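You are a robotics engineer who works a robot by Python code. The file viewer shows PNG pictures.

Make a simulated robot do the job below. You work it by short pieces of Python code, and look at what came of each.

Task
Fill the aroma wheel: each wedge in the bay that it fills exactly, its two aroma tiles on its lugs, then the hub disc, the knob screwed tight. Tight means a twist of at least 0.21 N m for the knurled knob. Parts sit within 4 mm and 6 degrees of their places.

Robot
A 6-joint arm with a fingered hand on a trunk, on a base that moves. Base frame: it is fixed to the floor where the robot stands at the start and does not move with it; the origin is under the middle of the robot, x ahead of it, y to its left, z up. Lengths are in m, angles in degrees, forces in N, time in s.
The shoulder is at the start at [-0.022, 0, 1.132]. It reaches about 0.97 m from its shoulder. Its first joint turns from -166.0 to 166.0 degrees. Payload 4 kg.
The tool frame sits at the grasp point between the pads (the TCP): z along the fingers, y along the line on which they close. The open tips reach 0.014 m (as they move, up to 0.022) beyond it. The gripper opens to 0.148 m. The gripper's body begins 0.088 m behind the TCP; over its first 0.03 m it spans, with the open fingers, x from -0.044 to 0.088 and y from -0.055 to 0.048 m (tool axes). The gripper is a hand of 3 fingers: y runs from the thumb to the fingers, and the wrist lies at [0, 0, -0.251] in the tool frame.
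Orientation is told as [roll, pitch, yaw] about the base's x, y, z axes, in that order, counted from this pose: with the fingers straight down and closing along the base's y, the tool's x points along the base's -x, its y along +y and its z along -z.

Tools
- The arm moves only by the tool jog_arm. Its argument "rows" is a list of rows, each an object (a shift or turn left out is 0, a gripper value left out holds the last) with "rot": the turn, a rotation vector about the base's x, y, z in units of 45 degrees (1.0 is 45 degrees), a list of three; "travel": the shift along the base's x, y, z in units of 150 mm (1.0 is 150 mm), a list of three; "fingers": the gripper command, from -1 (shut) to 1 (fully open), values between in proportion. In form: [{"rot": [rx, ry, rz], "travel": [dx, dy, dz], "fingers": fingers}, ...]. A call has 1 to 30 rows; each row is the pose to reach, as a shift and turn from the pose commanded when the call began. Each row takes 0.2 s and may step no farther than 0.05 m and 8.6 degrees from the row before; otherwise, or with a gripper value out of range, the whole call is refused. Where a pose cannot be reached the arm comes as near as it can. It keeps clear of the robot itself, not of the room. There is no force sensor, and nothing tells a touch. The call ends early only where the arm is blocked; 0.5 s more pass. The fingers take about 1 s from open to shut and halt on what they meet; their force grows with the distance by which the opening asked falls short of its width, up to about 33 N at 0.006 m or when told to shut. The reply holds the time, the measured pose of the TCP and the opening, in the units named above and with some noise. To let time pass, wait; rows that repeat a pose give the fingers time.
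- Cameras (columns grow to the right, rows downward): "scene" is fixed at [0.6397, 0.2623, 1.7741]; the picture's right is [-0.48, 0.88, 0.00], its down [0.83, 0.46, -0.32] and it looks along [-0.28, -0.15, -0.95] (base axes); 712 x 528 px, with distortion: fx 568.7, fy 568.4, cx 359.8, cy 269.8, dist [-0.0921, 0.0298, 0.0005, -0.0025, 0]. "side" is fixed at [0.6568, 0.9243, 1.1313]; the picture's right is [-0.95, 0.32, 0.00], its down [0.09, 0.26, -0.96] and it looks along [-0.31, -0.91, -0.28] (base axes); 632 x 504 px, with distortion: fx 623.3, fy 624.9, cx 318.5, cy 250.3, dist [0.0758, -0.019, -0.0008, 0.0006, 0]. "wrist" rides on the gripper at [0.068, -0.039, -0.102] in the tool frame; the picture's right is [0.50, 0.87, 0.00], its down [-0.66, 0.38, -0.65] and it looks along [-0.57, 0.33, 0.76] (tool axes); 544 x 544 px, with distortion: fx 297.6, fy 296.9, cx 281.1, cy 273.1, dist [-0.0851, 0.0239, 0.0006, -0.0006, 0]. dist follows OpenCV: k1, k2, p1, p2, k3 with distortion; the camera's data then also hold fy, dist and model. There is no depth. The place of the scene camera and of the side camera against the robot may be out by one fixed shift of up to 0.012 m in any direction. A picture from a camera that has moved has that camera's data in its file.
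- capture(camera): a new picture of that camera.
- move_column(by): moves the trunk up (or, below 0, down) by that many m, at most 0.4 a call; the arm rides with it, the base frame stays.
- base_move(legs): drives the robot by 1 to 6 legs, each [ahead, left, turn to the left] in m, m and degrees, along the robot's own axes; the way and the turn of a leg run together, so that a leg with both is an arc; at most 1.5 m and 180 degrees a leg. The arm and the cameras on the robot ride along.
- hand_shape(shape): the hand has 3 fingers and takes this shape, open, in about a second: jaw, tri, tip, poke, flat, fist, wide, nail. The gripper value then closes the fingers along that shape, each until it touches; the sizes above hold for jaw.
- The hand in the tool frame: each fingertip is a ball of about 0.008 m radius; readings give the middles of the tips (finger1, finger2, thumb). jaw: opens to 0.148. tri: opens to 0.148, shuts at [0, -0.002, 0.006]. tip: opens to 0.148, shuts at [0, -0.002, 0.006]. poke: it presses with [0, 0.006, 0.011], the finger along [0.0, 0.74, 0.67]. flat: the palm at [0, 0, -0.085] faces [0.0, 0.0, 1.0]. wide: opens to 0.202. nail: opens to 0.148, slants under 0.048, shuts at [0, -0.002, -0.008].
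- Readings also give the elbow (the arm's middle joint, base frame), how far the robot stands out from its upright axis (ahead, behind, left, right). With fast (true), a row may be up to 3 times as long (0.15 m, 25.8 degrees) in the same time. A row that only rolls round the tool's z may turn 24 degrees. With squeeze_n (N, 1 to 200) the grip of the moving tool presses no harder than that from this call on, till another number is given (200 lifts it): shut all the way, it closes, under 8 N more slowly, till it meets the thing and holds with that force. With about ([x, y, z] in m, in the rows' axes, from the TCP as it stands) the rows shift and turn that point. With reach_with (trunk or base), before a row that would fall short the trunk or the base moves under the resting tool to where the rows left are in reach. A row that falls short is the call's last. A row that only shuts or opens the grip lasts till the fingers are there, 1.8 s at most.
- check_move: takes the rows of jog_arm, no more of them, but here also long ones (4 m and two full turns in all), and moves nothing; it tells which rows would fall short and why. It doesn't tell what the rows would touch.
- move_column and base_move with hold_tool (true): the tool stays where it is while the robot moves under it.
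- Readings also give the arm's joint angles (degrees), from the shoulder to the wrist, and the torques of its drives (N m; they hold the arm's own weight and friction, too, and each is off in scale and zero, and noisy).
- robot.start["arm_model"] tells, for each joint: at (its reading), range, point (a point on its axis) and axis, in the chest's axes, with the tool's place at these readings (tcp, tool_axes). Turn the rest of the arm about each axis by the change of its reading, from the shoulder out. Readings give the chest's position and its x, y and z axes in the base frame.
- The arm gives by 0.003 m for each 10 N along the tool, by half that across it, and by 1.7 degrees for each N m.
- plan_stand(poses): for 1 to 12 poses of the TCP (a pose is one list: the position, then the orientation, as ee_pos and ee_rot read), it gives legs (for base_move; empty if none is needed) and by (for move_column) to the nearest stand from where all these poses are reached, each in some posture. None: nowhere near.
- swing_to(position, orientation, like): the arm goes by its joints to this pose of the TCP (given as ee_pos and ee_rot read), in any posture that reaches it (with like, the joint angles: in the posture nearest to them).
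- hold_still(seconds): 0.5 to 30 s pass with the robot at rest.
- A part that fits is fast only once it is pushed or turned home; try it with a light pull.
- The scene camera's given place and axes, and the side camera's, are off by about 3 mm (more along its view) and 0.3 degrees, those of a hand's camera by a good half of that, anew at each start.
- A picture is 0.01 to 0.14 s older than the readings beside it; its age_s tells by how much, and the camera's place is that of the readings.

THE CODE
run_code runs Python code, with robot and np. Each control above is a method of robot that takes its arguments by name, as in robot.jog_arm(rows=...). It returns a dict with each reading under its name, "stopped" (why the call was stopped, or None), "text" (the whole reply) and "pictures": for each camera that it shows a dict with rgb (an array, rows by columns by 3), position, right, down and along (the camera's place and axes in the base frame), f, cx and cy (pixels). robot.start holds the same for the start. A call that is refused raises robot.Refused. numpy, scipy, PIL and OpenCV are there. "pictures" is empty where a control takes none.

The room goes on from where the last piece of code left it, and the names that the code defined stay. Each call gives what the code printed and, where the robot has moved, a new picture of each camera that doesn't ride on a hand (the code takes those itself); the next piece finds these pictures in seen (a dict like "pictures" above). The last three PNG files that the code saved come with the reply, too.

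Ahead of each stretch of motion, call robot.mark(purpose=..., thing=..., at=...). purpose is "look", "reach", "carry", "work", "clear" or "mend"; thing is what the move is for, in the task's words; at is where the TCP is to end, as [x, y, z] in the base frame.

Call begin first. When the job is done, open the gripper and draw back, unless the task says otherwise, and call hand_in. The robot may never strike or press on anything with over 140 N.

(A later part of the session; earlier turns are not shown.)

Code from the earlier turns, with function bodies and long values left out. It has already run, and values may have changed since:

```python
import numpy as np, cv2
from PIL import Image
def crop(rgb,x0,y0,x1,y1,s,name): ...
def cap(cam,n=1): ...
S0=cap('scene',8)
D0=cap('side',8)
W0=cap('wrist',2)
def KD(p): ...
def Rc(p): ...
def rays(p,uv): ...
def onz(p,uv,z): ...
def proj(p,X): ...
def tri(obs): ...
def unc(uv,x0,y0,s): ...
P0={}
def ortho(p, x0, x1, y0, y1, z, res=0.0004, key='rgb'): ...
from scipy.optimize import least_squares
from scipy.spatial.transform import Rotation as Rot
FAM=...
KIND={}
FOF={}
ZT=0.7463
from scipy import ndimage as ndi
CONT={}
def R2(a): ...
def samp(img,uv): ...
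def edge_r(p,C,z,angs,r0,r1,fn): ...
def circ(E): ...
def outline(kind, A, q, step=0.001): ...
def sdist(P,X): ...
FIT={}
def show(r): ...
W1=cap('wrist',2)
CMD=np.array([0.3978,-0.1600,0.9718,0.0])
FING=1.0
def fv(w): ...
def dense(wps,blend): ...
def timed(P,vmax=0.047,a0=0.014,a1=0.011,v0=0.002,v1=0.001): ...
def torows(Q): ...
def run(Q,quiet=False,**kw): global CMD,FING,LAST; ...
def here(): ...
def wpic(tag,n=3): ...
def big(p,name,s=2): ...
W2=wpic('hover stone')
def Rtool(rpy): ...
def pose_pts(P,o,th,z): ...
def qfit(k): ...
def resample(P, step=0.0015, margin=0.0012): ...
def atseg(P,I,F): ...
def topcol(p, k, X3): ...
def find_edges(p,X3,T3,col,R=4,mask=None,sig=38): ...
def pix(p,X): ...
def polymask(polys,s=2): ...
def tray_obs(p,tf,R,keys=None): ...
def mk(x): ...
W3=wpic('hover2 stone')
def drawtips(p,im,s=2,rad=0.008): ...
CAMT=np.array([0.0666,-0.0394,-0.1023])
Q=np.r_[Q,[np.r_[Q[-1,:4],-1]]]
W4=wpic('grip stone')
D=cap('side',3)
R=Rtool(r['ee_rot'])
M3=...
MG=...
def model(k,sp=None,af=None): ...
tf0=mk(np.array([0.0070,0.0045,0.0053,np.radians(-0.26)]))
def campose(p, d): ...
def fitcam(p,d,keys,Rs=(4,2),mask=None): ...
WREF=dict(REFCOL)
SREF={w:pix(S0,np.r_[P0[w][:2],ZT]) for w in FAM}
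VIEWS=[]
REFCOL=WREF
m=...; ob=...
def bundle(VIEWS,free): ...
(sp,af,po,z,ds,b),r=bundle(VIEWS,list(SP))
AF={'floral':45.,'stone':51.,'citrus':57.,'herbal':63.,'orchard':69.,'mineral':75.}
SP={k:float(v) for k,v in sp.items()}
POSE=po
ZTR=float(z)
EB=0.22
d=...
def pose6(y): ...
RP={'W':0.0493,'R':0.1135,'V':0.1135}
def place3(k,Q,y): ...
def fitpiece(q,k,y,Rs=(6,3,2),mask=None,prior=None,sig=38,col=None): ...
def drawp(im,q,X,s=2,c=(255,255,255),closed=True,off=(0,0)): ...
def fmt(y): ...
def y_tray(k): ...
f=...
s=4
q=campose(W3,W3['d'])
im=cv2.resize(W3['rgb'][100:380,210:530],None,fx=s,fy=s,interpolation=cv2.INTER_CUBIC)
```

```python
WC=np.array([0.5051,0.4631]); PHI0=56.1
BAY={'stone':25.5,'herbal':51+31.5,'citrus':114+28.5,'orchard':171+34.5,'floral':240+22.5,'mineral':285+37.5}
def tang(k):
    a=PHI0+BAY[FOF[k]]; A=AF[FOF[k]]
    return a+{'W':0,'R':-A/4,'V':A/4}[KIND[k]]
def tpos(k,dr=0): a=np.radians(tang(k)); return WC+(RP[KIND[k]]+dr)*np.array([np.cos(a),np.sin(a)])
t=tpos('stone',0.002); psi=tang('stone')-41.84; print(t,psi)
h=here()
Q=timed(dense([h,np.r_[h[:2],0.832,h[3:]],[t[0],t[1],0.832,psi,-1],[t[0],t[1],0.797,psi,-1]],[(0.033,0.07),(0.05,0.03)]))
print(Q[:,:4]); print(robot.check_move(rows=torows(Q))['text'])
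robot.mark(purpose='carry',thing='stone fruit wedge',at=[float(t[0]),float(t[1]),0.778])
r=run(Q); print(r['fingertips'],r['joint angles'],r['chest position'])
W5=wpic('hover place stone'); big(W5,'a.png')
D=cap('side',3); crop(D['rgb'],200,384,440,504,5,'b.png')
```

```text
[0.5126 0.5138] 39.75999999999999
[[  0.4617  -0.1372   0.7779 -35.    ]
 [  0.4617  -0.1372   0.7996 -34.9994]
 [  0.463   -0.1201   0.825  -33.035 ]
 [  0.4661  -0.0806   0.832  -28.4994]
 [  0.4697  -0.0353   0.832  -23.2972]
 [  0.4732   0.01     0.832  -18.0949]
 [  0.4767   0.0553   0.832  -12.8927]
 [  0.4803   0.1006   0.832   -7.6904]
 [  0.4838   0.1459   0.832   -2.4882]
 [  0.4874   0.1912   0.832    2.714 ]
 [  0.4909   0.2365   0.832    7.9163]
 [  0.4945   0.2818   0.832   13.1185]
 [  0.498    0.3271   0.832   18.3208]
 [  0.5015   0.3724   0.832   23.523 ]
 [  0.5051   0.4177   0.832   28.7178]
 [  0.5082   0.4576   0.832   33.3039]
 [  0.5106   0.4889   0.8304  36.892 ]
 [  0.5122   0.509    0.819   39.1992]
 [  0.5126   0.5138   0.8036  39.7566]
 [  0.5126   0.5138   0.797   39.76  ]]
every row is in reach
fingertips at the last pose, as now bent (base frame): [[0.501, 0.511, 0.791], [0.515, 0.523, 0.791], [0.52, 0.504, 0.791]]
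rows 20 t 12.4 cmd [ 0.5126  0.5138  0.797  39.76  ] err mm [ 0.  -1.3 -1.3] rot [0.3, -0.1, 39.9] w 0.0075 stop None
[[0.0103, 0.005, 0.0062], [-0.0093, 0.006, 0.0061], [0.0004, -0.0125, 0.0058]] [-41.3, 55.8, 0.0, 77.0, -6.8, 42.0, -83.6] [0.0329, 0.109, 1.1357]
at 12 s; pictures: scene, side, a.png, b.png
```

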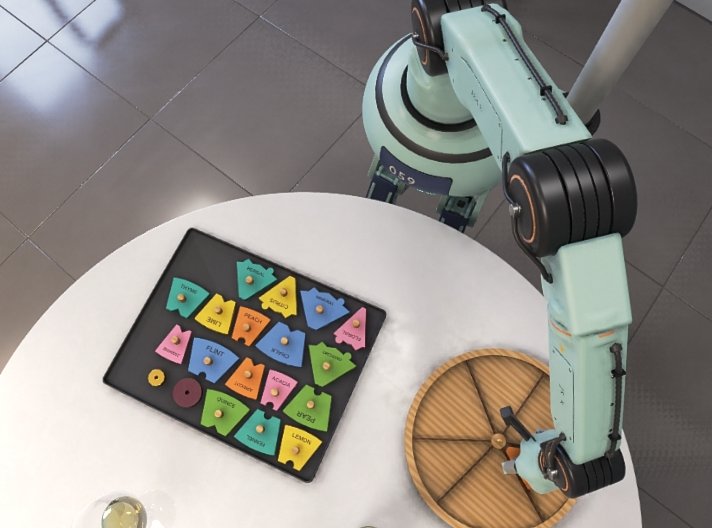

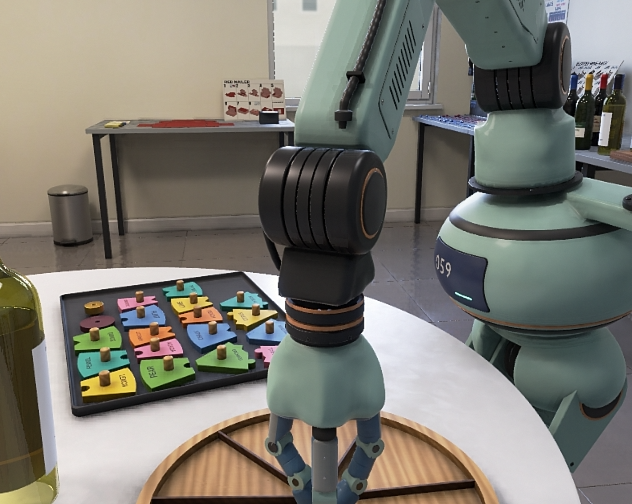

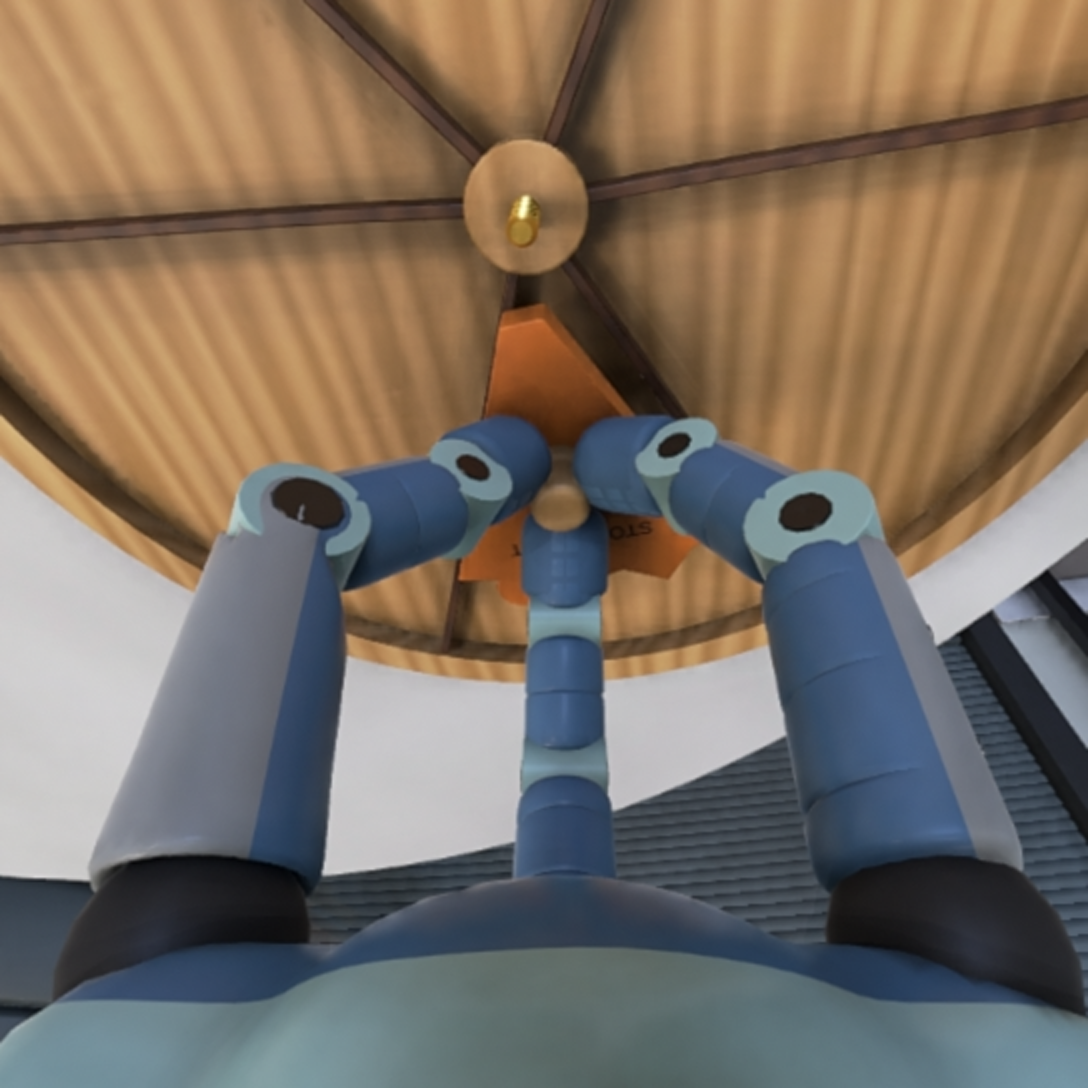

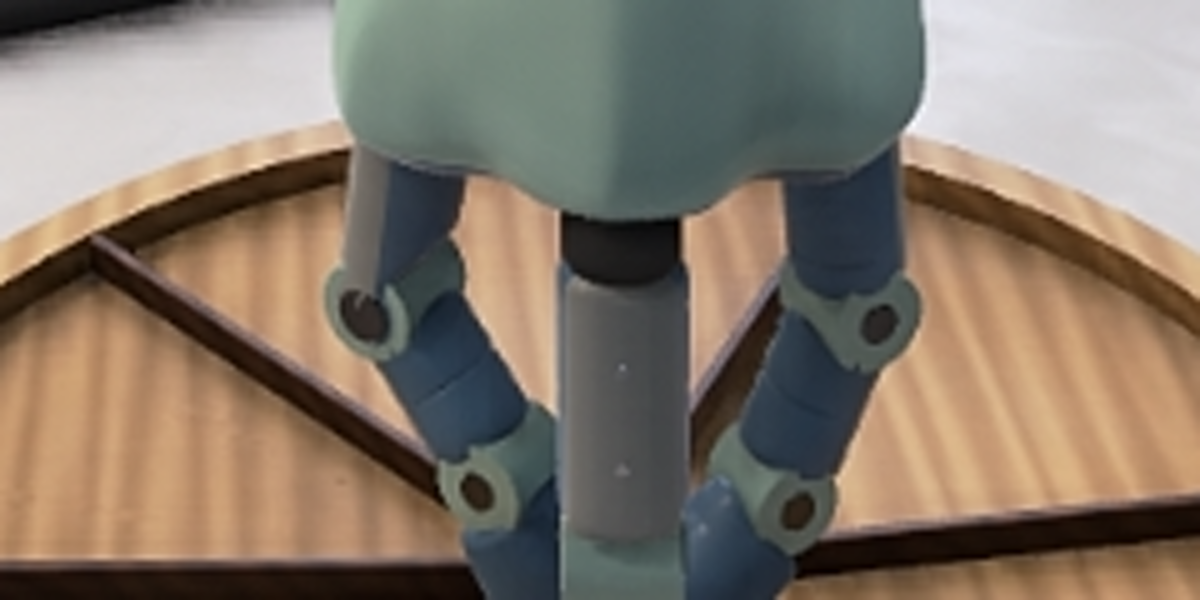

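```python
RIBS=np.array([0,51,114,171,240,285.])
WP=dict(cx=WC[0],cy=WC[1],phi=np.radians(PHI0),zf=0.7506,hr=0.009,ht=0.010,hb=0.0105,w=0.0015,rb=0.0133,ri=0.1506,ro=0.1636)
def wheel_feats(wp,cam):
    # list of (name, X, T, channel weights): signal rises along the image normal (to the right of T seen from above)
    C=np.array([wp['cx'],wp['cy']]); out=[]; red=np.array([1,0.3,0.]); 
    for i,a in enumerate(RIBS):
        a=np.radians(a)+wp['phi']; d=np.array([np.cos(a),np.sin(a)]); n=np.array([-d[1],d[0]]); rs=np.arange(0.019,0.146,0.002)
        for s in (1,-1):
            faces=((cam[:2]-C)@n*s)>wp['w']
            z=wp['zf']+(0 if faces else wp['hr'])
            X=np.c_[C+rs[:,None]*d+s*wp['w']*n,np.full(len(rs),z)]
            out.append(('rib%d%+d'%(i,s),X,np.tile(np.r_[-s*d,0],(len(rs),1)),red))
    def circle(r,z,n): 
        a=np.arange(n)*2*np.pi/n+wp['phi']; return np.c_[C[0]+r*np.cos(a),C[1]+r*np.sin(a),np.full(n,z)],np.c_[-np.sin(a),np.cos(a),np.zeros(n)]
    X,T=circle(wp['rb'],wp['zf']+wp['hb'],72); out.append(('boss',X,-T,red))
    X,T=circle(wp['ro'],wp['zf']+wp['ht'],360); out.append(('rimo',X,T,np.array([-0.5,0,1.3])))
    X,T=circle(wp['ri'],wp['zf']+wp['ht'],360); out.append(('rimi',X,T,red))
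    X,T=circle(wp['ri'],wp['zf'],360); out.append(('rimf',X,-T,red))
    return out
def grad_edges(p,X3,T3,wv,R,mask=None,thr=10):
    uv=proj(p,X3); tv=proj(p,X3+T3*0.0005)-uv; tv/=np.linalg.norm(tv,axis=1,keepdims=True); nv=np.c_[-tv[:,1],tv[:,0]]
    ts=np.arange(-R-2,R+2.01,0.25)
    V=sum(samp(p['f32'],uv[:,None]+ts[None,:,None]*nv[:,None]+a*tv[:,None]) for a in (-0.8,0,0.8))/3@wv
    Xc=(X3-p['position'])@Rc(p).T
    bad=np.isnan(V).any(1)|(Xc[:,2]<0.02)|(np.hypot(Xc[:,0],Xc[:,1])>1.5*Xc[:,2]); V=np.nan_to_num(V)
    G=V[:,4:]-V[:,:-4]; tt=ts[2:-2]; Gs=G.copy(); Gs[:,np.abs(tt)>R]=-1e9
    j=Gs.argmax(1); t=np.zeros(len(uv)); ok=np.zeros(len(uv),bool)
    for i in range(len(uv)):
        jj=j[i]
        if bad[i] or G[i,jj]<thr or abs(tt[jj])>=R-0.01: continue
        a=jj-3; b=jj+4; ww=np.clip(G[i,a:b]-0.6*G[i,jj],0,None); t[i]=(ww*tt[a:b]).sum()/ww.sum(); ok[i]=True
    E=uv+t[:,None]*nv
    if mask is not None: ok&=~mask[np.clip(np.round(E[:,1]).astype(int),0,mask.shape[0]-1),np.clip(np.round(E[:,0]).astype(int),0,mask.shape[1]-1)]
    return E,nv,ok
def wheel_obs(q,wp,R,mask=None,skip=()):
    ob=[]; cam=np.array(q['position']); C=np.array([wp['cx'],wp['cy']])
    for j,(nm,X,T,wv) in enumerate(wheel_feats(wp,cam)):
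        if nm in skip or nm[:3] in skip: continue
        E,nv,ok=grad_edges(q,X,T,wv,R,mask)
        if nm[:3]=='rim':
            rad=(X[:,:2]-C)/np.linalg.norm(X[:,:2]-C,axis=1,keepdims=True); v=cam-X; fc=(v[:,:2]*rad).sum(1)/v[:,2]
            ok&=(fc<-0.02) if nm=='rimo' else (fc<(-0.35 if q['f']>400 else -0.25))
        ob.append((j,nm,ok,E[ok],nv[ok]))
    return ob
def wheel_res(q,wp,ob,cam0):
    Fs=wheel_feats(wp,cam0); X=np.concatenate([Fs[j][1][ok] for j,nm,ok,E,nv in ob]); E=np.concatenate([o[3] for o in ob]); nv=np.concatenate([o[4] for o in ob])
    return ((proj(q,X)-E)*nv).sum(1)
def rel(q,y):  # piece pose in the camera frame
    return Rc(q)@pose6(y),Rc(q)@(y[:3]-q['position'])
def unrel(q,rl):
    R=Rc(q).T@rl[0]; t=Rc(q).T@rl[1]+q['position']; z=R[:,2]; ax=np.cross([0,0,1],z); ax=ax/max(np.linalg.norm(ax),1e-12)*np.arccos(np.clip(z[2],-1,1))
    Rz=Rot.from_rotvec(-ax).as_matrix()@R; return np.r_[t,np.arctan2(Rz[1,0],Rz[0,0]),ax[:2]]
MT=np.array([0.0655,-0.0395,-0.1004]); u_,_,v_=np.linalg.svd(np.array([0.5001,0.866,-0.0027,-0.6567,0.3772,-0.653,-0.5645,0.3284,0.7573]).reshape(3,3)); MR=u_@v_
def nominal(p):
    Rt=Rtool([0,0,p['cmd'][3]]); q=dict(p); q['position']=p['cmd'][:3]+Rt@MT; q['right'],q['down'],q['along']=MR@Rt.T; return q
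q4=campose(W4,W4['d']); y4=fitpiece(q4,'stone',np.r_[0.4616,-0.1391,ZTR,np.radians(6.8),0,0],mask=MG,prior=[1,1,0.0001,1,0.001,0.001])['y']; print(fmt(y4))
def piecemask(q,k,y,pad=4,base=None):
    m=np.zeros((544,544),np.uint8); X=place3(k,model(k),y)
    for h in np.linspace(0,0.01,6): cv2.fillPoly(m,[np.round(proj(q,X-[0,0,h])).astype(np.int32)],1)
    return ndi.binary_dilation(m,iterations=pad)
q5=nominal(W5); y5=unrel(q5,rel(q4,y4)); print(fmt(y5))
m5=MG|piecemask(q5,'stone',y5)
# side camera pose from the tray
REFCOL={w:pix(D0,np.r_[P0[w][:2],ZT]+[0,0.008,0]) for w in FAM}
dD,obD,m=fitcam(D0,np.array([0.0112,0.004,0.0053,0,0,np.radians(-0.26)]),list(KIND),(2,1.5,1.5)); print('side',dD[:3]*1000,np.degrees(dD[3:]),m)
REFCOL=WREF
qS=campose(S0,S0['d']); qD=campose(D0,dD)
wp=dict(WP); d5=np.zeros(6); dd=np.zeros(6); names=list(WP)
for R in (7,4,2.5,2):
    obs=[wheel_obs(qS,wp,min(R,2),skip=('rimf','boss')),wheel_obs(campose(qD,dd),wp,min(R,3),skip=('rimo',)),wheel_obs(campose(q5,d5),wp,R,m5)]
    def f(x):
        w=dict(zip(names,x)); d=x[len(names):]; b=d[12:]*1e3
        return np.r_[wheel_res(qS,w,obs[0],qS['position'])+b[0],wheel_res(campose(qD,d[6:12]),w,obs[1],qD['position'])+b[1],wheel_res(campose(q5,d[:6]),w,obs[2],q5['position'])+b[2],d[:3]/0.001,d[3:6]/0.003,d[6:9]/0.0015,d[9:12]/0.002,(b-0.15)/0.1]
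    r=least_squares(f,np.r_[[wp[n] for n in names],d5,dd,0,0,0],loss='soft_l1' if R>3 else 'cauchy',f_scale=0.3,x_scale=1e-3)
    wp=dict(zip(names,r.x)); d5=r.x[len(names):][:6]; dd=r.x[len(names):][6:12]
    print(R,{k:round(float(v*1000 if k!='phi' else np.degrees(v)),2) for k,v in wp.items()},d5[:3]*1000,np.degrees(d5[3:]),dd[:3]*1000,np.degrees(dd[3:]),r.x[-3:]*1e3,np.median(np.abs(r.fun)))
def drawwheel(im,q,wp,s=2,off=(0,0)):
    for nm,X,T,wv in wheel_feats(wp,np.array(q['position'])):
        Xc=(X-q['position'])@Rc(q).T; ok=(Xc[:,2]>0.02)&(np.hypot(Xc[:,0],Xc[:,1])<1.5*Xc[:,2])
        for e in proj(q,X[ok]) if ok.any() else []: cv2.circle(im,tuple(np.round(((e-off+0.5)*s-0.5)*16).astype(int).tolist()),14,(0,255,255),-1,cv2.LINE_AA,4)
im=cv2.resize(W5['rgb'][:400],None,fx=2.5,fy=2.5,interpolation=cv2.INTER_CUBIC); drawwheel(im,campose(q5,d5),wp,2.5); drawp(im,q5,place3('stone',model('stone'),y5),2.5); Image.fromarray(im).save('a.png')
im=cv2.resize(D0['rgb'][390:504,120:520],None,fx=3.4,fy=3.4,interpolation=cv2.INTER_CUBIC); drawwheel(im,campose(qD,dd),wp,3.4,(120,390)); Image.fromarray(im).save('b.png')
```

```text
xyz [ 461.78 -139.18  752.19] yaw 6.89 tilt [-0.31  0.  ]
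xyz [514.21 513.45 779.29] yaw 81.68 tilt [-0.12 -0.25]
side [7.1985 4.4073 3.8128] [-0.0829 -0.0899 -0.127 ] 0.12080819008470545
7 {'cx': 505.04, 'cy': 462.4, 'phi': 56.05, 'zf': 751.12, 'hr': 5.58, 'ht': 9.0, 'hb': 8.87, 'w': 1.59, 'rb': 13.0, 'ri': 150.82, 'ro': 163.14} [ 1.4729 -1.7131  0.2229] [ 0.3612 -0.0898 -0.0026] [ 0.1048  1.9255 -1.7228] [-0.2005  0.0369  0.0445] [ 0.0496 -0.0611  0.0893] 0.12409330085185896
4 {'cx': 505.06, 'cy': 462.38, 'phi': 56.05, 'zf': 751.22, 'hr': 5.47, 'ht': 8.9, 'hb': 8.77, 'w': 1.59, 'rb': 13.07, 'ri': 150.81, 'ro': 163.11} [ 1.5192 -1.7482  0.219 ] [ 0.3664 -0.0839 -0.0014] [ 0.1044  1.8362 -1.6022] [-0.1927  0.0365  0.0439] [ 0.0511 -0.0207  0.1208] 0.11802443300764222
2.5 {'cx': 505.31, 'cy': 462.01, 'phi': 56.05, 'zf': 753.1, 'hr': 5.33, 'ht': 8.81, 'hb': 8.41, 'w': 1.6, 'rb': 13.07, 'ri': 150.49, 'ro': 162.73} [ 1.7985 -2.1138  1.6901] [ 0.3836 -0.0859 -0.0004] [ 0.0906  0.122  -0.0965] [-0.1491  0.0165  0.0175] [0.0457 0.0052 0.1347] 0.1136366197246311
2 {'cx': 505.32, 'cy': 462.0, 'phi': 56.05, 'zf': 753.13, 'hr': 5.31, 'ht': 8.81, 'hb': 8.44, 'w': 1.6, 'rb': 13.07, 'ri': 150.48, 'ro': 162.73} [ 1.8086 -2.1185  1.7229] [ 0.383  -0.0843 -0.0021] [ 0.0999  0.1268 -0.0879] [-0.1511  0.0164  0.0167] [0.0453 0.0056 0.1343] 0.11282653997325358
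at 12 s; pictures: a.png, b.png
```

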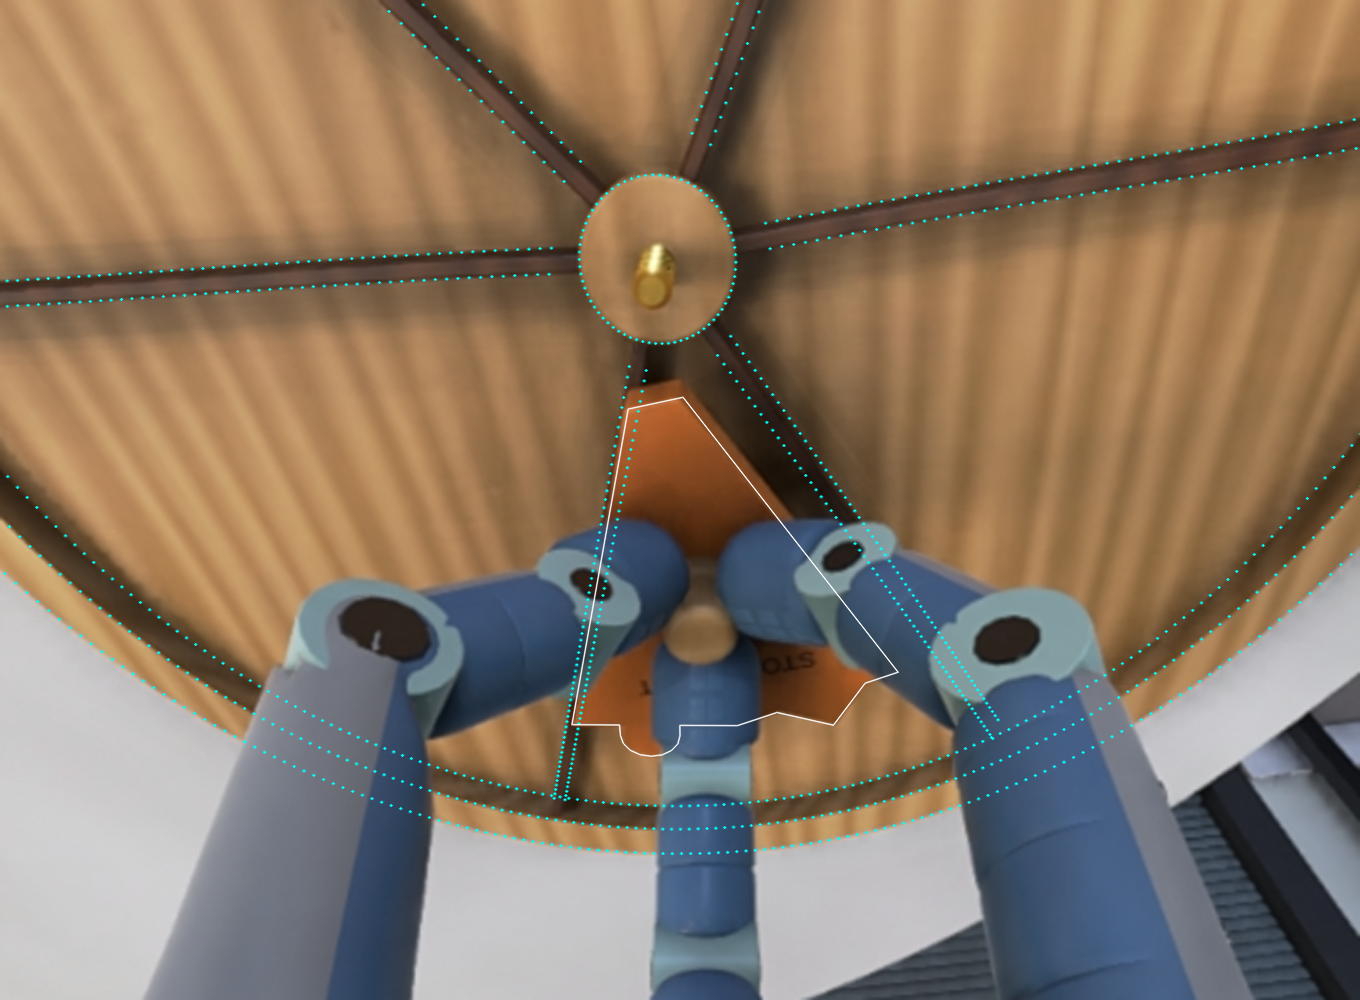

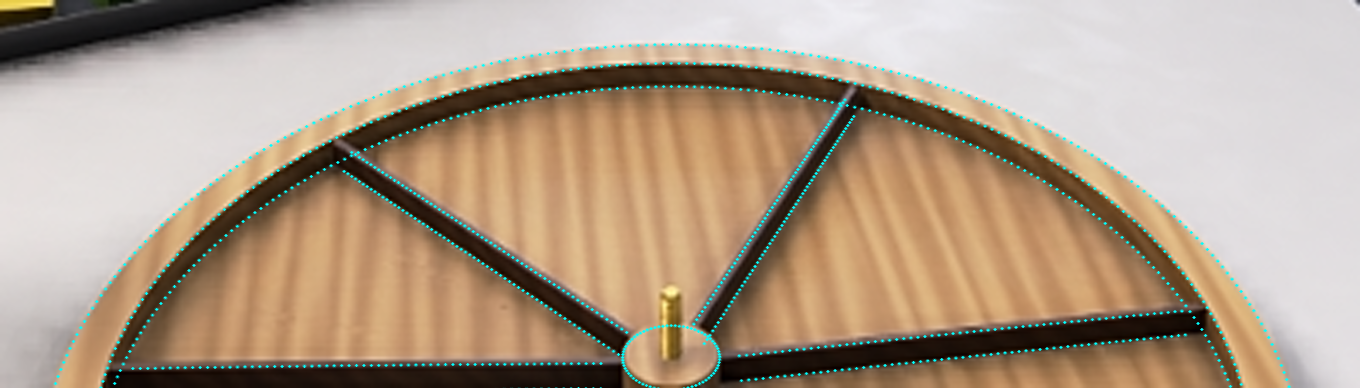

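```python
def rob(r,s=0.3): return np.sign(r)*s*np.sqrt(np.log1p((r/s)**2))
_wf=wheel_feats
def wheel_feats(wp,cam):
    out=_wf(wp,cam)
    if cam[1]>0.85:   # side camera: the top of a rib is lighter than its wall, so use the near top edge
        C=np.array([wp['cx'],wp['cy']]); new=[]
        for nm,X,T,wv in out:
            if nm[:3]=='rib' and X[0,2]>wp['zf']+1e-6:
                n=np.r_[-T[0,1],T[0,0],0]; X=X+2*wp['w']*n
            new.append((nm,X,T,wv if nm[:3]!='rib' or X[0,2]<=wp['zf']+1e-6 else np.array([0,0.2,1.])))
        return new
    return out
wp=dict(WP); wp.update(cx=0.5052,cy=0.4622,zf=0.752,hr=0.008,ht=0.009,hb=0.009); d5=np.array([0.0015,-0.0018,0.001,0.006,-0.0015,0]); dd=np.array([0,0.001,-0.001,-0.003,0,0])
for R in (4,2.5,2):
    obs=[wheel_obs(qS,wp,min(R,2),skip=('rimf','boss')),wheel_obs(campose(qD,dd),wp,min(R,1.5),skip=('rimo',)),wheel_obs(campose(q5,d5),wp,R,m5)]
    def f(x):
        w=dict(zip(names,x)); d=x[len(names):]; b=d[12:]*1e3
        return np.r_[rob(np.r_[wheel_res(qS,w,obs[0],qS['position'])+b[0],wheel_res(campose(qD,d[6:12]),w,obs[1],qD['position'])+b[1],wheel_res(campose(q5,d[:6]),w,obs[2],q5['position'])+b[2]]),d[:3]/0.002,d[3:6]/0.005,d[6:9]/0.002,d[9:12]/0.003,(b-0.15)/0.1]
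    r=least_squares(f,np.r_[[wp[n] for n in names],d5,dd,0,0,0],x_scale=1e-3)
    wp=dict(zip(names,r.x)); d5=r.x[len(names):][:6]; dd=r.x[len(names):][6:12]
    print(R,{k:round(float(v*1000 if k!='phi' else np.degrees(v)),2) for k,v in wp.items()},d5[:3]*1000,np.degrees(d5[3:]),dd[:3]*1000,np.degrees(dd[3:]),r.x[-3:]*1e3,np.median(np.abs(r.fun)))
qq=campose(q5,d5)
for o in obs[2]:
    if o[2].sum()>2: e=wheel_res(qq,wp,[o],q5['position']); print(o[1],len(e),np.round(np.percentile(e,[20,50,80]),2))
s=6; im=cv2.resize(W5['rgb'][30:215,160:380],None,fx=s,fy=s,interpolation=cv2.INTER_CUBIC); im=(255*(im/255.)**0.7).astype(np.uint8); drawwheel(im,qq,wp,s,(160,30)); drawp(im,q5,place3('stone',model('stone'),y5),s,off=(160,30)); Image.fromarray(im).save('a.png')
im=cv2.resize(D0['rgb'][400:504,200:400],None,fx=6,fy=6,interpolation=cv2.INTER_CUBIC); drawwheel(im,campose(qD,dd),wp,6,(200,400)); Image.fromarray(im).save('b.png')
yy=unrel(qq,rel(q4,y4)); print(fmt(yy))
f5=fitpiece(qq,'stone',yy,Rs=(2,2),mask=MG,prior=[1,1,0.0001,1,0.001,0.001]); print(fmt(f5['y']),f5['n'],f5['inl'],f5['mad'])
f5=fitpiece(qq,'stone',yy,Rs=(2,2),mask=MG); print(fmt(f5['y']),f5['n'],f5['inl'],f5['mad'])
```

```text
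4 {'cx': 505.16, 'cy': 462.22, 'phi': 56.05, 'zf': 751.11, 'hr': 7.54, 'ht': 8.65, 'hb': 9.5, 'w': 1.39, 'rb': 13.0, 'ri': 150.83, 'ro': 163.07} [ 1.8014 -1.514   0.0038] [ 0.2909 -0.0496  0.0089] [ 0.3105  0.4745 -0.3482] [-0.052  -0.0125 -0.0155] [0.0901 0.1234 0.1893] 0.0964078816252807
2.5 {'cx': 505.15, 'cy': 462.23, 'phi': 56.05, 'zf': 751.06, 'hr': 7.51, 'ht': 8.65, 'hb': 9.52, 'w': 1.39, 'rb': 13.01, 'ri': 150.84, 'ro': 163.1} [ 1.7942 -1.5124 -0.0344] [ 0.2939 -0.0491  0.0089] [ 0.3296  0.4766 -0.3013] [-0.0465 -0.0158 -0.0194] [0.0901 0.1257 0.1937] 0.09651980693382708
2 {'cx': 505.15, 'cy': 462.23, 'phi': 56.05, 'zf': 751.06, 'hr': 7.51, 'ht': 8.65, 'hb': 9.52, 'w': 1.39, 'rb': 13.0, 'ri': 150.84, 'ro': 163.1} [ 1.7937 -1.5083 -0.0307] [ 0.2918 -0.0487  0.0089] [ 0.3233  0.4841 -0.2978] [-0.0465 -0.0161 -0.0187] [0.0894 0.1245 0.1945] 0.09708734878303427
rib0-1 17 [-0.38 -0.27 -0.14]
rib1+1 20 [-0.23 -0.04  0.01]
rib2+1 50 [-0.27 -0.18 -0.11]
rib2-1 46 [-0.42 -0.25 -0.16]
rib3+1 9 [-0.5  -0.4  -0.32]
rib4+1 16 [-0.18 -0.07 -0.05]
rib4-1 15 [-0.37 -0.34 -0.21]
rib5+1 50 [-0.45 -0.3  -0.1 ]
rib5-1 52 [-0.26 -0.15 -0.01]
boss 72 [-0.41 -0.2   0.02]
rimo 83 [-0.27 -0.2  -0.07]
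rimi 89 [-0.3  -0.22 -0.12]
rimf 75 [-0.33 -0.22 -0.1 ]
xyz [516.09 512.55 779.65] yaw 81.68 tilt [ 0.17 -0.3 ]
xyz [516.23 512.58 779.51] yaw 82.56 tilt [0.15 0.2 ] 66 63 0.10915896003931308
xyz [516.38 512.9  778.81] yaw 82.72 tilt [0.73 0.18] 66 62 0.0889339144032586
at 12 s; pictures: a.png, b.png
```

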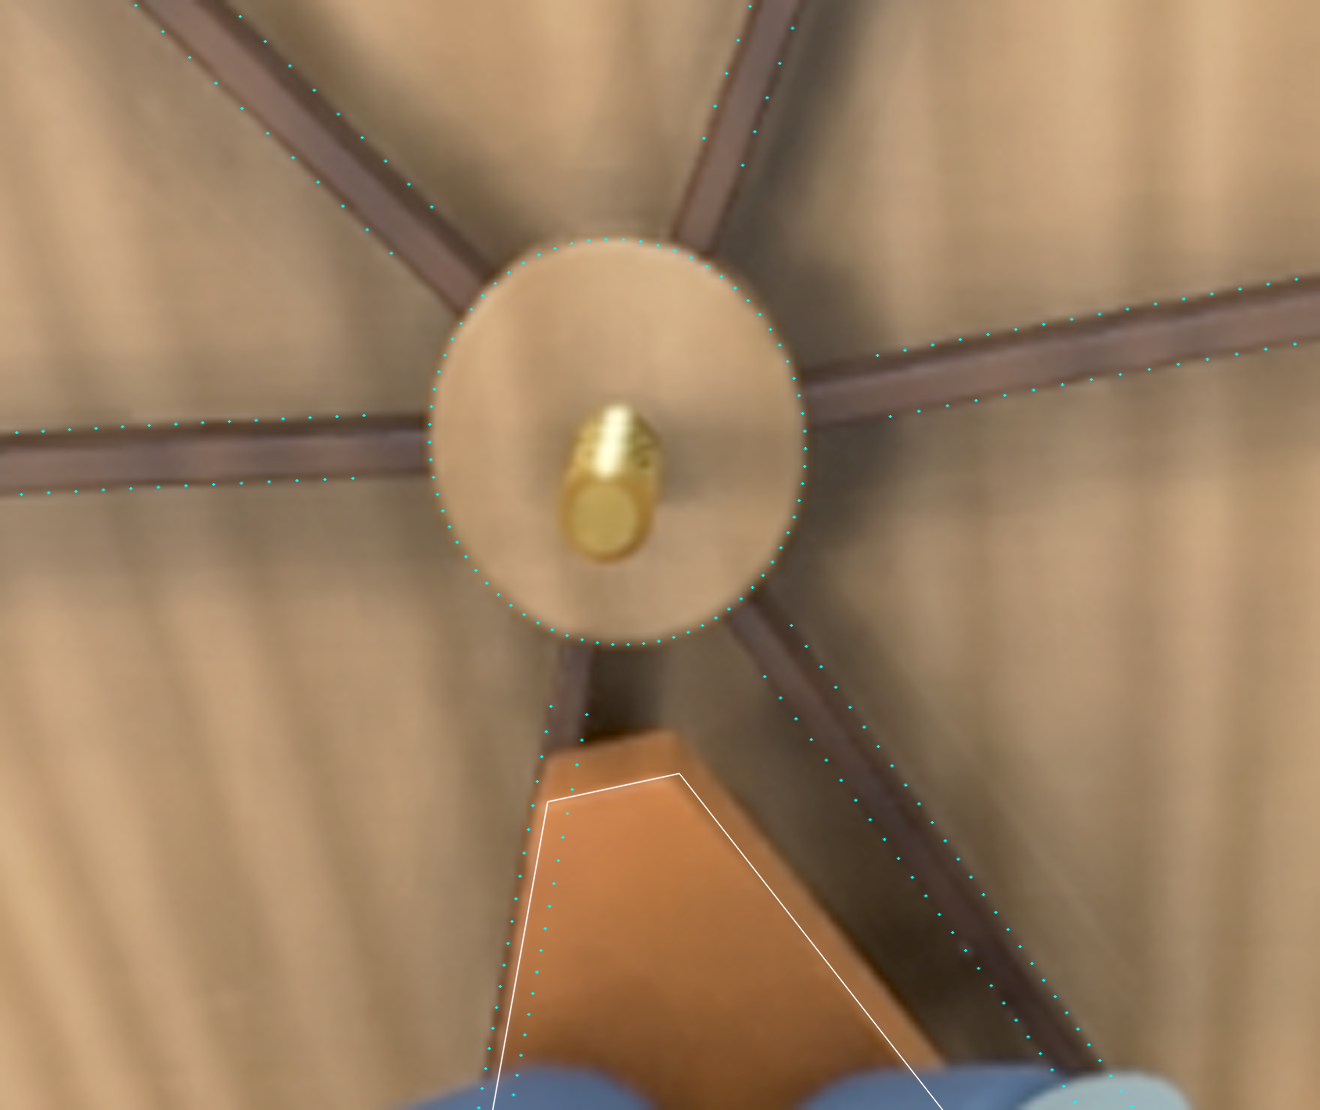

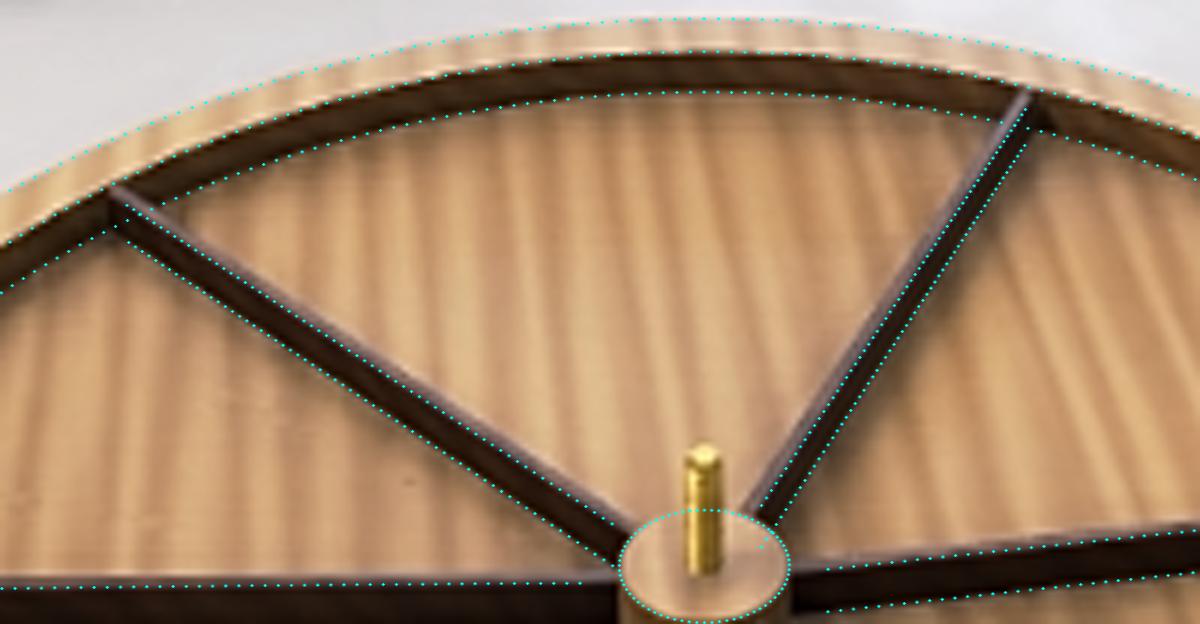

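```python
WP={k:float(v) for k,v in wp.items()}; WC=np.array([WP['cx'],WP['cy']]); PHI0=np.degrees(WP['phi']); ZW=WP['zf']+0.010
W5['d']=d5
PLACED={}
def y_target(k,dr=0,dt=0):
    a=np.radians(tang(k)); return np.r_[tpos(k,dr)+dt*np.array([-np.sin(a),np.cos(a)]),ZW,a,0,0]
def fitwheelcam(p,d,mask,Rs=(5,2.5,2)):
    q0_=nominal(p); d=np.array(d,float); d0=d.copy()
    for R in Rs:
        q=campose(q0_,d); m=mask.copy()
        for k,y in PLACED.items(): m|=piecemask(q,k,y,pad=3)
        ob=wheel_obs(q,WP,R,m); cam0=q['position']
        r=least_squares(lambda x:np.r_[rob(wheel_res(campose(q0_,x),WP,ob,cam0)+0.19,0.3 if R<3 else 1.0),(x-d0)[:3]/0.003*0.3,(x-d0)[3:]/0.005*0.3],d,x_scale=1e-3); d=r.x
    sd=np.sqrt(np.diag(np.linalg.inv(r.jac.T@r.jac)))*0.4
    return campose(q0_,d),d,len(r.fun)-6,float(np.median(np.abs(r.fun))),sd
def measure(p,k,rl,d,save='a.png',mask=None):
    mask=MG if mask is None else mask
    qn=nominal(p); y=unrel(qn,rl)
    f=fitpiece(qn,k,y,Rs=(4,2,2),mask=mask,prior=[1,1,0.0001,1,0.001,0.001]); rl2=rel(qn,f['y'])
    f6=fitpiece(qn,k,f['y'],Rs=(2,),mask=mask)
    q,d,n,mad,sd=fitwheelcam(p,d,mask|piecemask(qn,k,f['y'])); p['d']=d
    y=unrel(q,rl2); p['y']=y; p['k']=k
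    print('cam d',np.round(d[:3]*1000,2),np.round(np.degrees(d[3:]),2),'n',n,'mad %.2f'%mad,'sd',np.round(sd[:3]*1000,2))
    print('piece',fmt(y),'n',f['n'],f['inl'],'mad %.2f'%f['mad'],'| free:',fmt(unrel(q,rel(qn,f6['y']))))
    t=y_target(k); e=(y-t); a=t[3]; er=R2(a).T@e[:2]
    print('off target: radial %.2f tangential %.2f z %.2f yaw %.2f'%(er[0]*1000,er[1]*1000,e[2]*1000,(np.degrees(e[3])+180)%360-180))
    if save:
        s=3; im=cv2.resize(p['rgb'][40:400,100:470],None,fx=s,fy=s,interpolation=cv2.INTER_CUBIC); im=(255*(im/255.)**0.8).astype(np.uint8)
        drawwheel(im,q,WP,s,(100,40)); drawp(im,q,place3(k,model(k),y),s,off=(100,40)); Image.fromarray(im).save(save)
    return y,rl2,d,q
def goal(y,t):
    # commanded pose that takes the held piece from y to t
    dyaw=(np.degrees(t[3]-y[3])+180)%360-180
    return np.r_[CMD[:3]+t[:3]-y[:3],CMD[3]+dyaw,FING]
y=f5['y']; y,RL,d,q=measure(W5,'stone',rel(q4,y4),d5,save=None)
G=goal(y,y_target('stone',0.002)); G[2]+=0.0105; print(G)
r=run(timed(dense([here(),G],0.01)))
W6=wpic('low stone'); y,RL,d,q=measure(W6,'stone',RL,d)
```

```text
cam d [ 1.82 -1.59 -0.09] [ 0.32 -0.05  0.01] n 598 mad 0.10 sd [0.05 0.07 0.07]
piece xyz [516.26 512.56 779.49] yaw 82.57 tilt [0.18 0.21] n 66 63 mad 0.10 | free: xyz [516.35 512.76 779.05] yaw 82.64 tilt [0.52 0.2 ]
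off target: radial 2.11 tangential -3.59 z 18.43 yaw 1.01
[ 0.509   0.5143  0.7891 38.7474 -1.    ]
rows 2 t 13.3 cmd [ 0.509   0.5143  0.7891 38.7474] err mm [-0.7 -0.6  0.7] rot [0.2, 0.0, 38.9] w 0.0075 stop None
cam d [ 0.66 -1.04  0.76] [ 0.38 -0.15  0.16] n 587 mad 0.09 sd [0.04 0.06 0.07]
piece xyz [511.61 513.6  772.6 ] yaw 81.52 tilt [0.26 0.12] n 60 58 mad 0.09 | free: xyz [511.55 513.51 772.89] yaw 81.50 tilt [0.3  0.47]
off target: radial 2.46 tangential 1.16 z 11.54 yaw -0.03
at 13 s; pictures: scene, side, a.png
```

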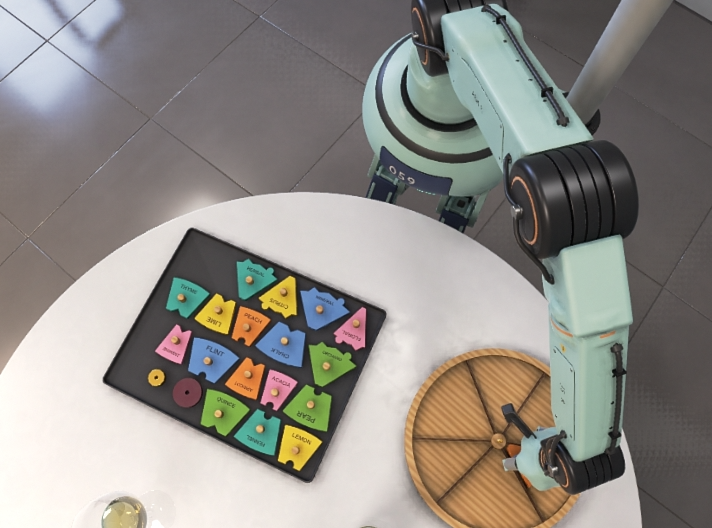

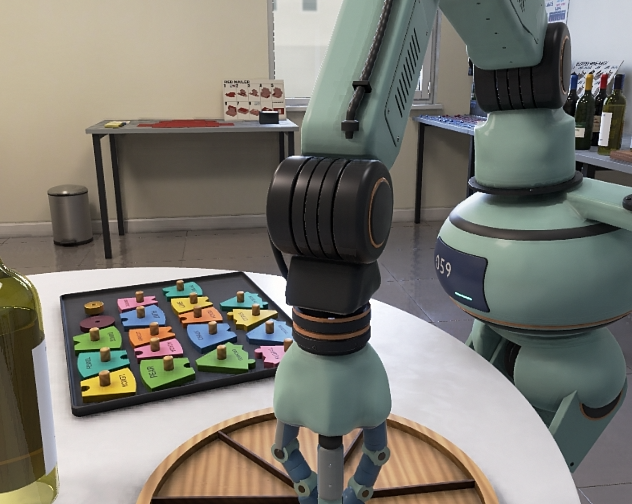

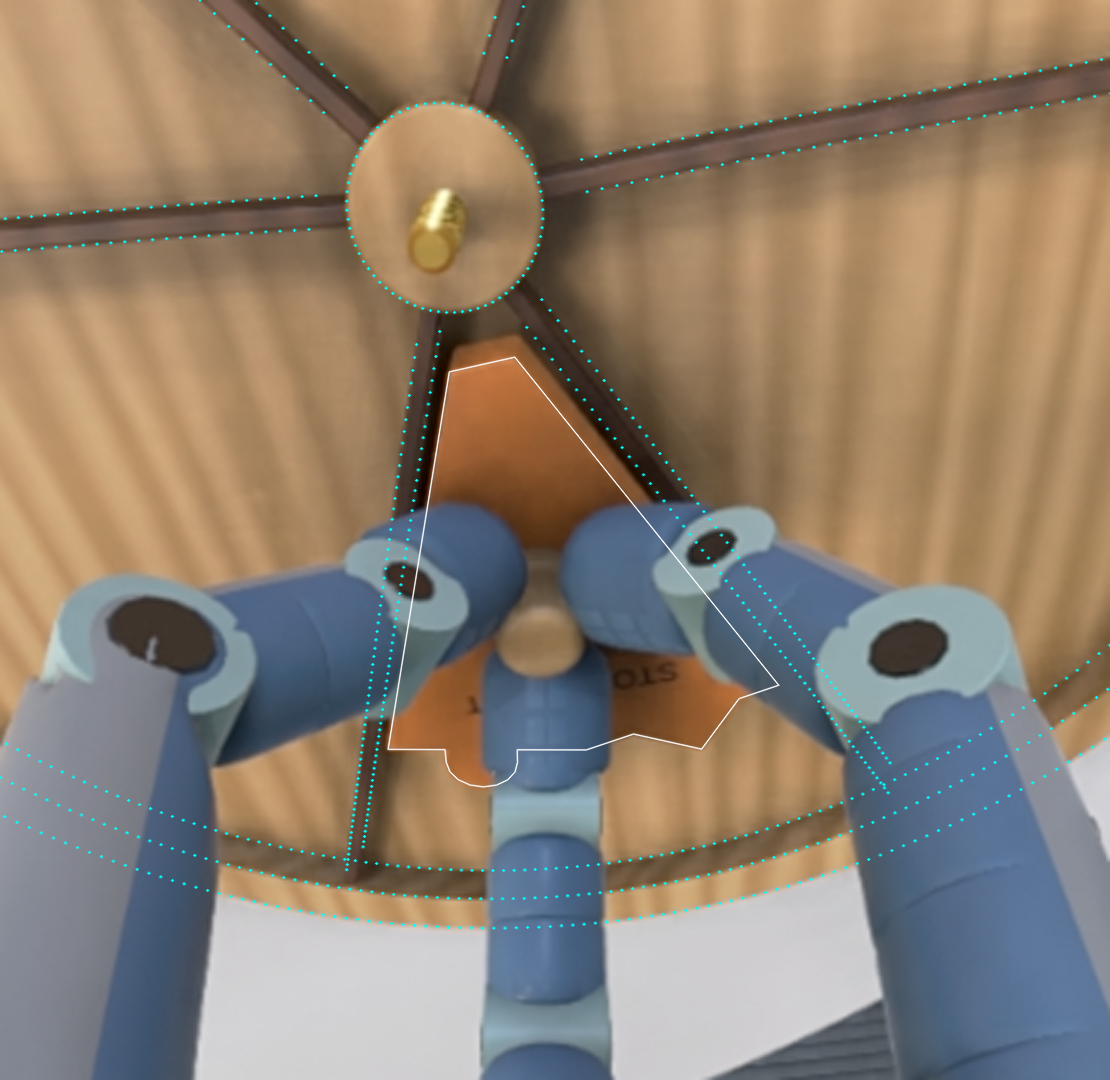

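```python
G1=goal(y,y_target('stone',0.0025,0.0003)); G1[2]+=0.004
G2=goal(y,y_target('stone',-0.0004,0.0003)); G2[2]+=0.0002
Q=np.array([G1+[0,0,0.004,0,0],G1,(G1+G2)/2-[0,0,0.001,0,0],G2]); print(Q)
r=run(Q); print(r['fingertips'])
W7=wpic('in stone'); y,RL,d,q=measure(W7,'stone',RL,d)
```

```text
[[ 0.5099  0.5142  0.7855 38.7762 -1.    ]
 [ 0.5099  0.5142  0.7815 38.7762 -1.    ]
 [ 0.5097  0.5127  0.7786 38.7762 -1.    ]
 [ 0.5095  0.5113  0.7777 38.7762 -1.    ]]
rows 4 t 14.3 cmd [ 0.5095  0.5113  0.7777 38.7762] err mm [-0.9 -0.6 -0.2] rot [0.2, 0.0, 38.9] w 0.0076 stop None
[[0.0097, 0.0062, 0.006], [-0.0102, 0.005, 0.0063], [0.0004, -0.0125, 0.0058]]
cam d [ 1.42 -1.1   0.41] [ 0.37 -0.13  0.13] n 555 mad 0.09 sd [0.04 0.05 0.08]
piece xyz [512.92 510.73 760.69] yaw 81.41 tilt [0.24 0.14] n 70 70 mad 0.07 | free: xyz [512.93 510.75 760.63] yaw 81.40 tilt [0.24 0.11]
off target: radial -0.19 tangential -0.56 z -0.37 yaw -0.15
at 14 s; pictures: scene, side, a.png
```

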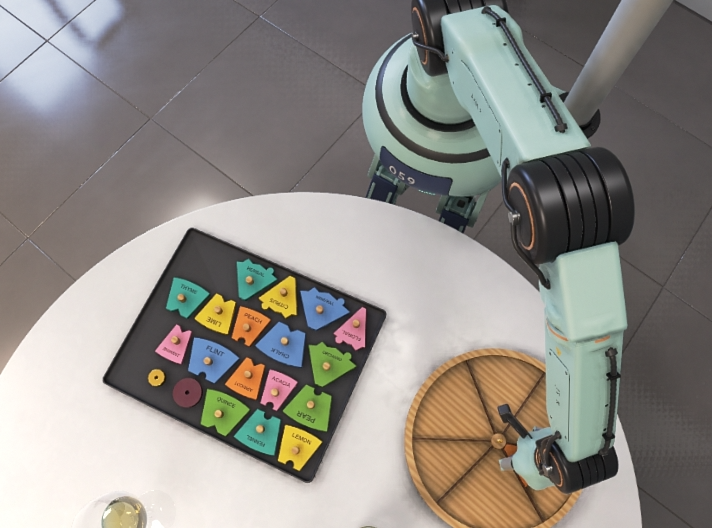

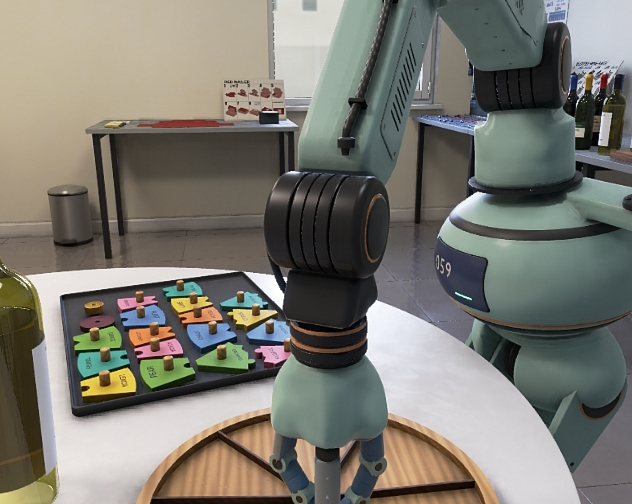

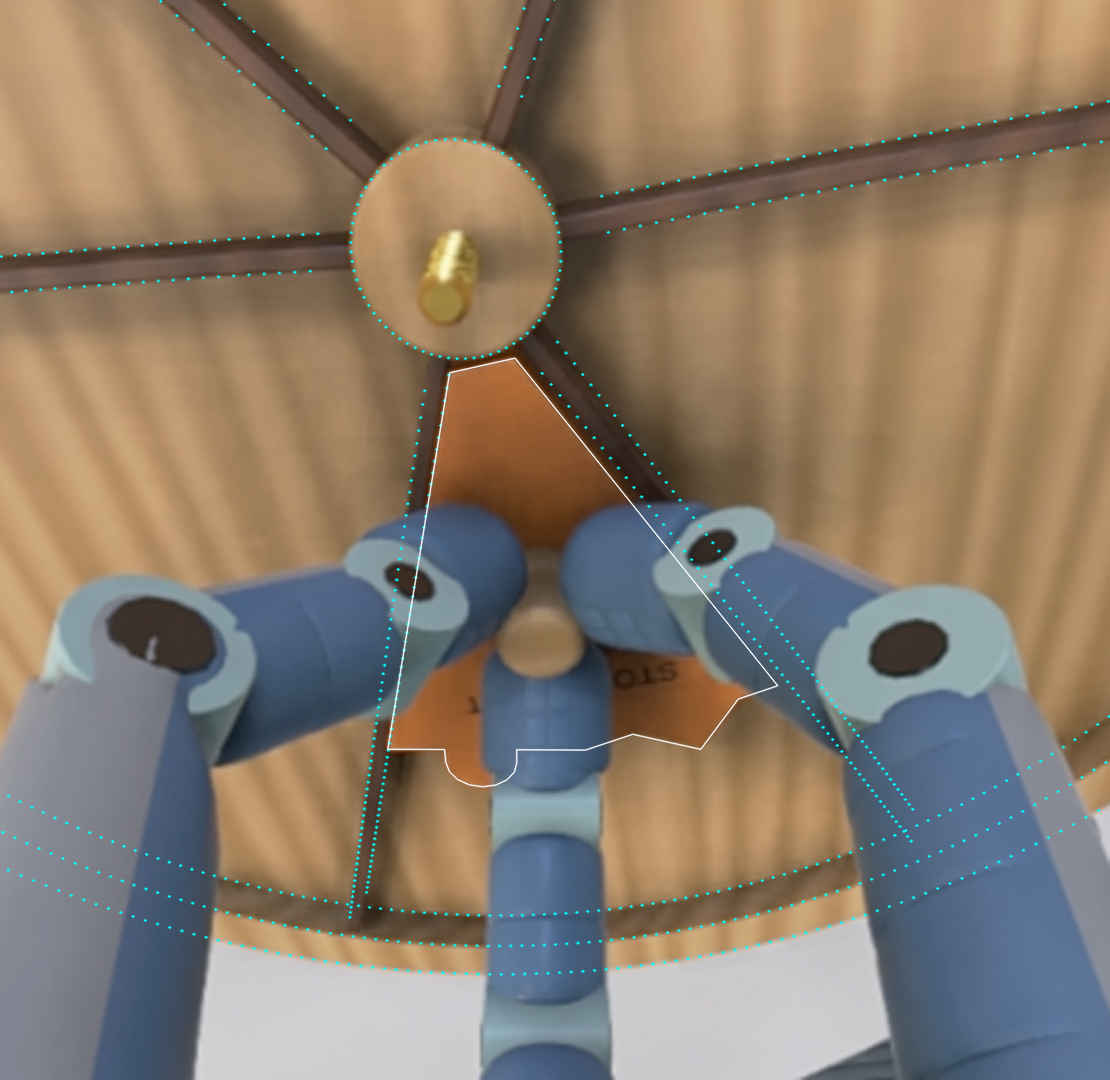

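```python
robot.mark(purpose='clear',thing='stone fruit wedge',at=[float(CMD[0]),float(CMD[1]),0.83])
r=run([np.r_[CMD,fv(0.026)]]); print(r['fingertips'])
W8=wpic('rel stone'); big(W8,'b.png')
import itertools,random
def wrap(a): return (a+180)%360-180
def fing_clear(xy,psi,others,rt):
    # least gap between a finger (at peg-top height) and other pegs
    best=1
    for az in (150,30,270):
        d=np.array([np.cos(np.radians(az+psi)),np.sin(np.radians(az+psi))])
        for o,ro in others:
            v=o-xy; s=np.clip(v@d,rt,rt+0.015); best=min(best,np.linalg.norm(v-s*d)-0.011-ro)
    return best
def options(k,placed):
    th=np.degrees(POSE[k][2]); dl=wrap(tang(k)-th); out=[]
    others=[(tpos(j),0.0065) for j in placed]+[(WC,0.003)]
    pk=y_tray(k)[:2]; azp=np.degrees(np.arctan2(pk[1]-0.109,pk[0]-0.063))
    for D_ in ([dl] if abs(dl)<170 else [dl,dl-360*np.sign(dl)]):
        for psi in range(-200,60,5):
            if not(azp-225<psi<azp+45) or not(-170<psi+D_<90): continue
            c=fing_clear(tpos(k),psi+D_,others,0.021)
            if c>0.005: out.append((psi,psi+D_))
    return out
OPT={}
def cost(order,psi0,done):
    st={psi0:(0,[])}; placed=list(done)
    for k in order:
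        near=tuple(sorted(j for j in placed if np.linalg.norm(tpos(j)-tpos(k))<0.065))
        if (k,near) not in OPT: OPT[(k,near)]=options(k,near)
        op=np.array(OPT[(k,near)]); ks_=np.array(list(st)); cs=np.array([st[a][0] for a in ks_])
        M=cs[None]+((op[:,0:1]-ks_[None])/60)**2+(np.abs(op[:,1:2]-op[:,0:1])/100)+((op[:,0:1]+op[:,1:2])/2+50)**2/300**2
        j=M.argmin(1); st={op[i,1]:(M[i,j[i]],st[ks_[j[i]]][1]+[(k,op[i,0],op[i,1])]) for i in range(len(op))}; placed.append(k)
    return min(st.values(),key=lambda t:t[0])
rest=[w for w in FAM if w!='stone']
bw=min((cost(o,CMD[3],['stone']) for o in itertools.permutations(rest)),key=lambda t:t[0]); print(bw[0],[(k,int(a),round(float(b))) for k,a,b in bw[1]])
random.seed(1); best=None
for it in range(1500):
    fs=list(FAM); random.shuffle(fs); o=[]
    for w in fs: o+=list(FAM[w][:2])[::random.choice([1,-1])]
    c=cost(o,bw[1][-1][2],list(FAM))
    if best is None or c[0]<best[0]: best=c
print(best[0],[(k,int(a),round(float(b))) for k,a,b in best[1]])
PLAN={k:(float(a),float(b)) for k,a,b in bw[1]+best[1]}; ORDER=[k for k,a,b in bw[1]+best[1]]
```

```text
rows 1 t 15.4 cmd [ 0.5095  0.5113  0.7777 38.7762] err mm [-1.  -0.7 -0.5] rot [0.2, 0.1, 38.9] w 0.0292 stop None
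[[0.0182, 0.011, 0.0057], [-0.0175, 0.0107, 0.0066], [0.0003, -0.022, 0.0062]]
7.113321535224218 [('citrus', 15, -151), ('orchard', -110, -33), ('floral', 10, -36), ('herbal', 5, -41), ('mineral', 0, -166)]
11.16682842968964 [('acacia', -165, -42), ('jasmine', -40, -75), ('thyme', -70, -100), ('fennel', -95, 23), ('peach', 25, -91), ('apricot', -85, 5), ('lime', 15, -137), ('lemon', -130, -130), ('quince', -125, -31), ('pear', -25, -145), ('chalk', -145, -112), ('flint', -115, 60)]
at 15 s; pictures: scene, side, b.png
```

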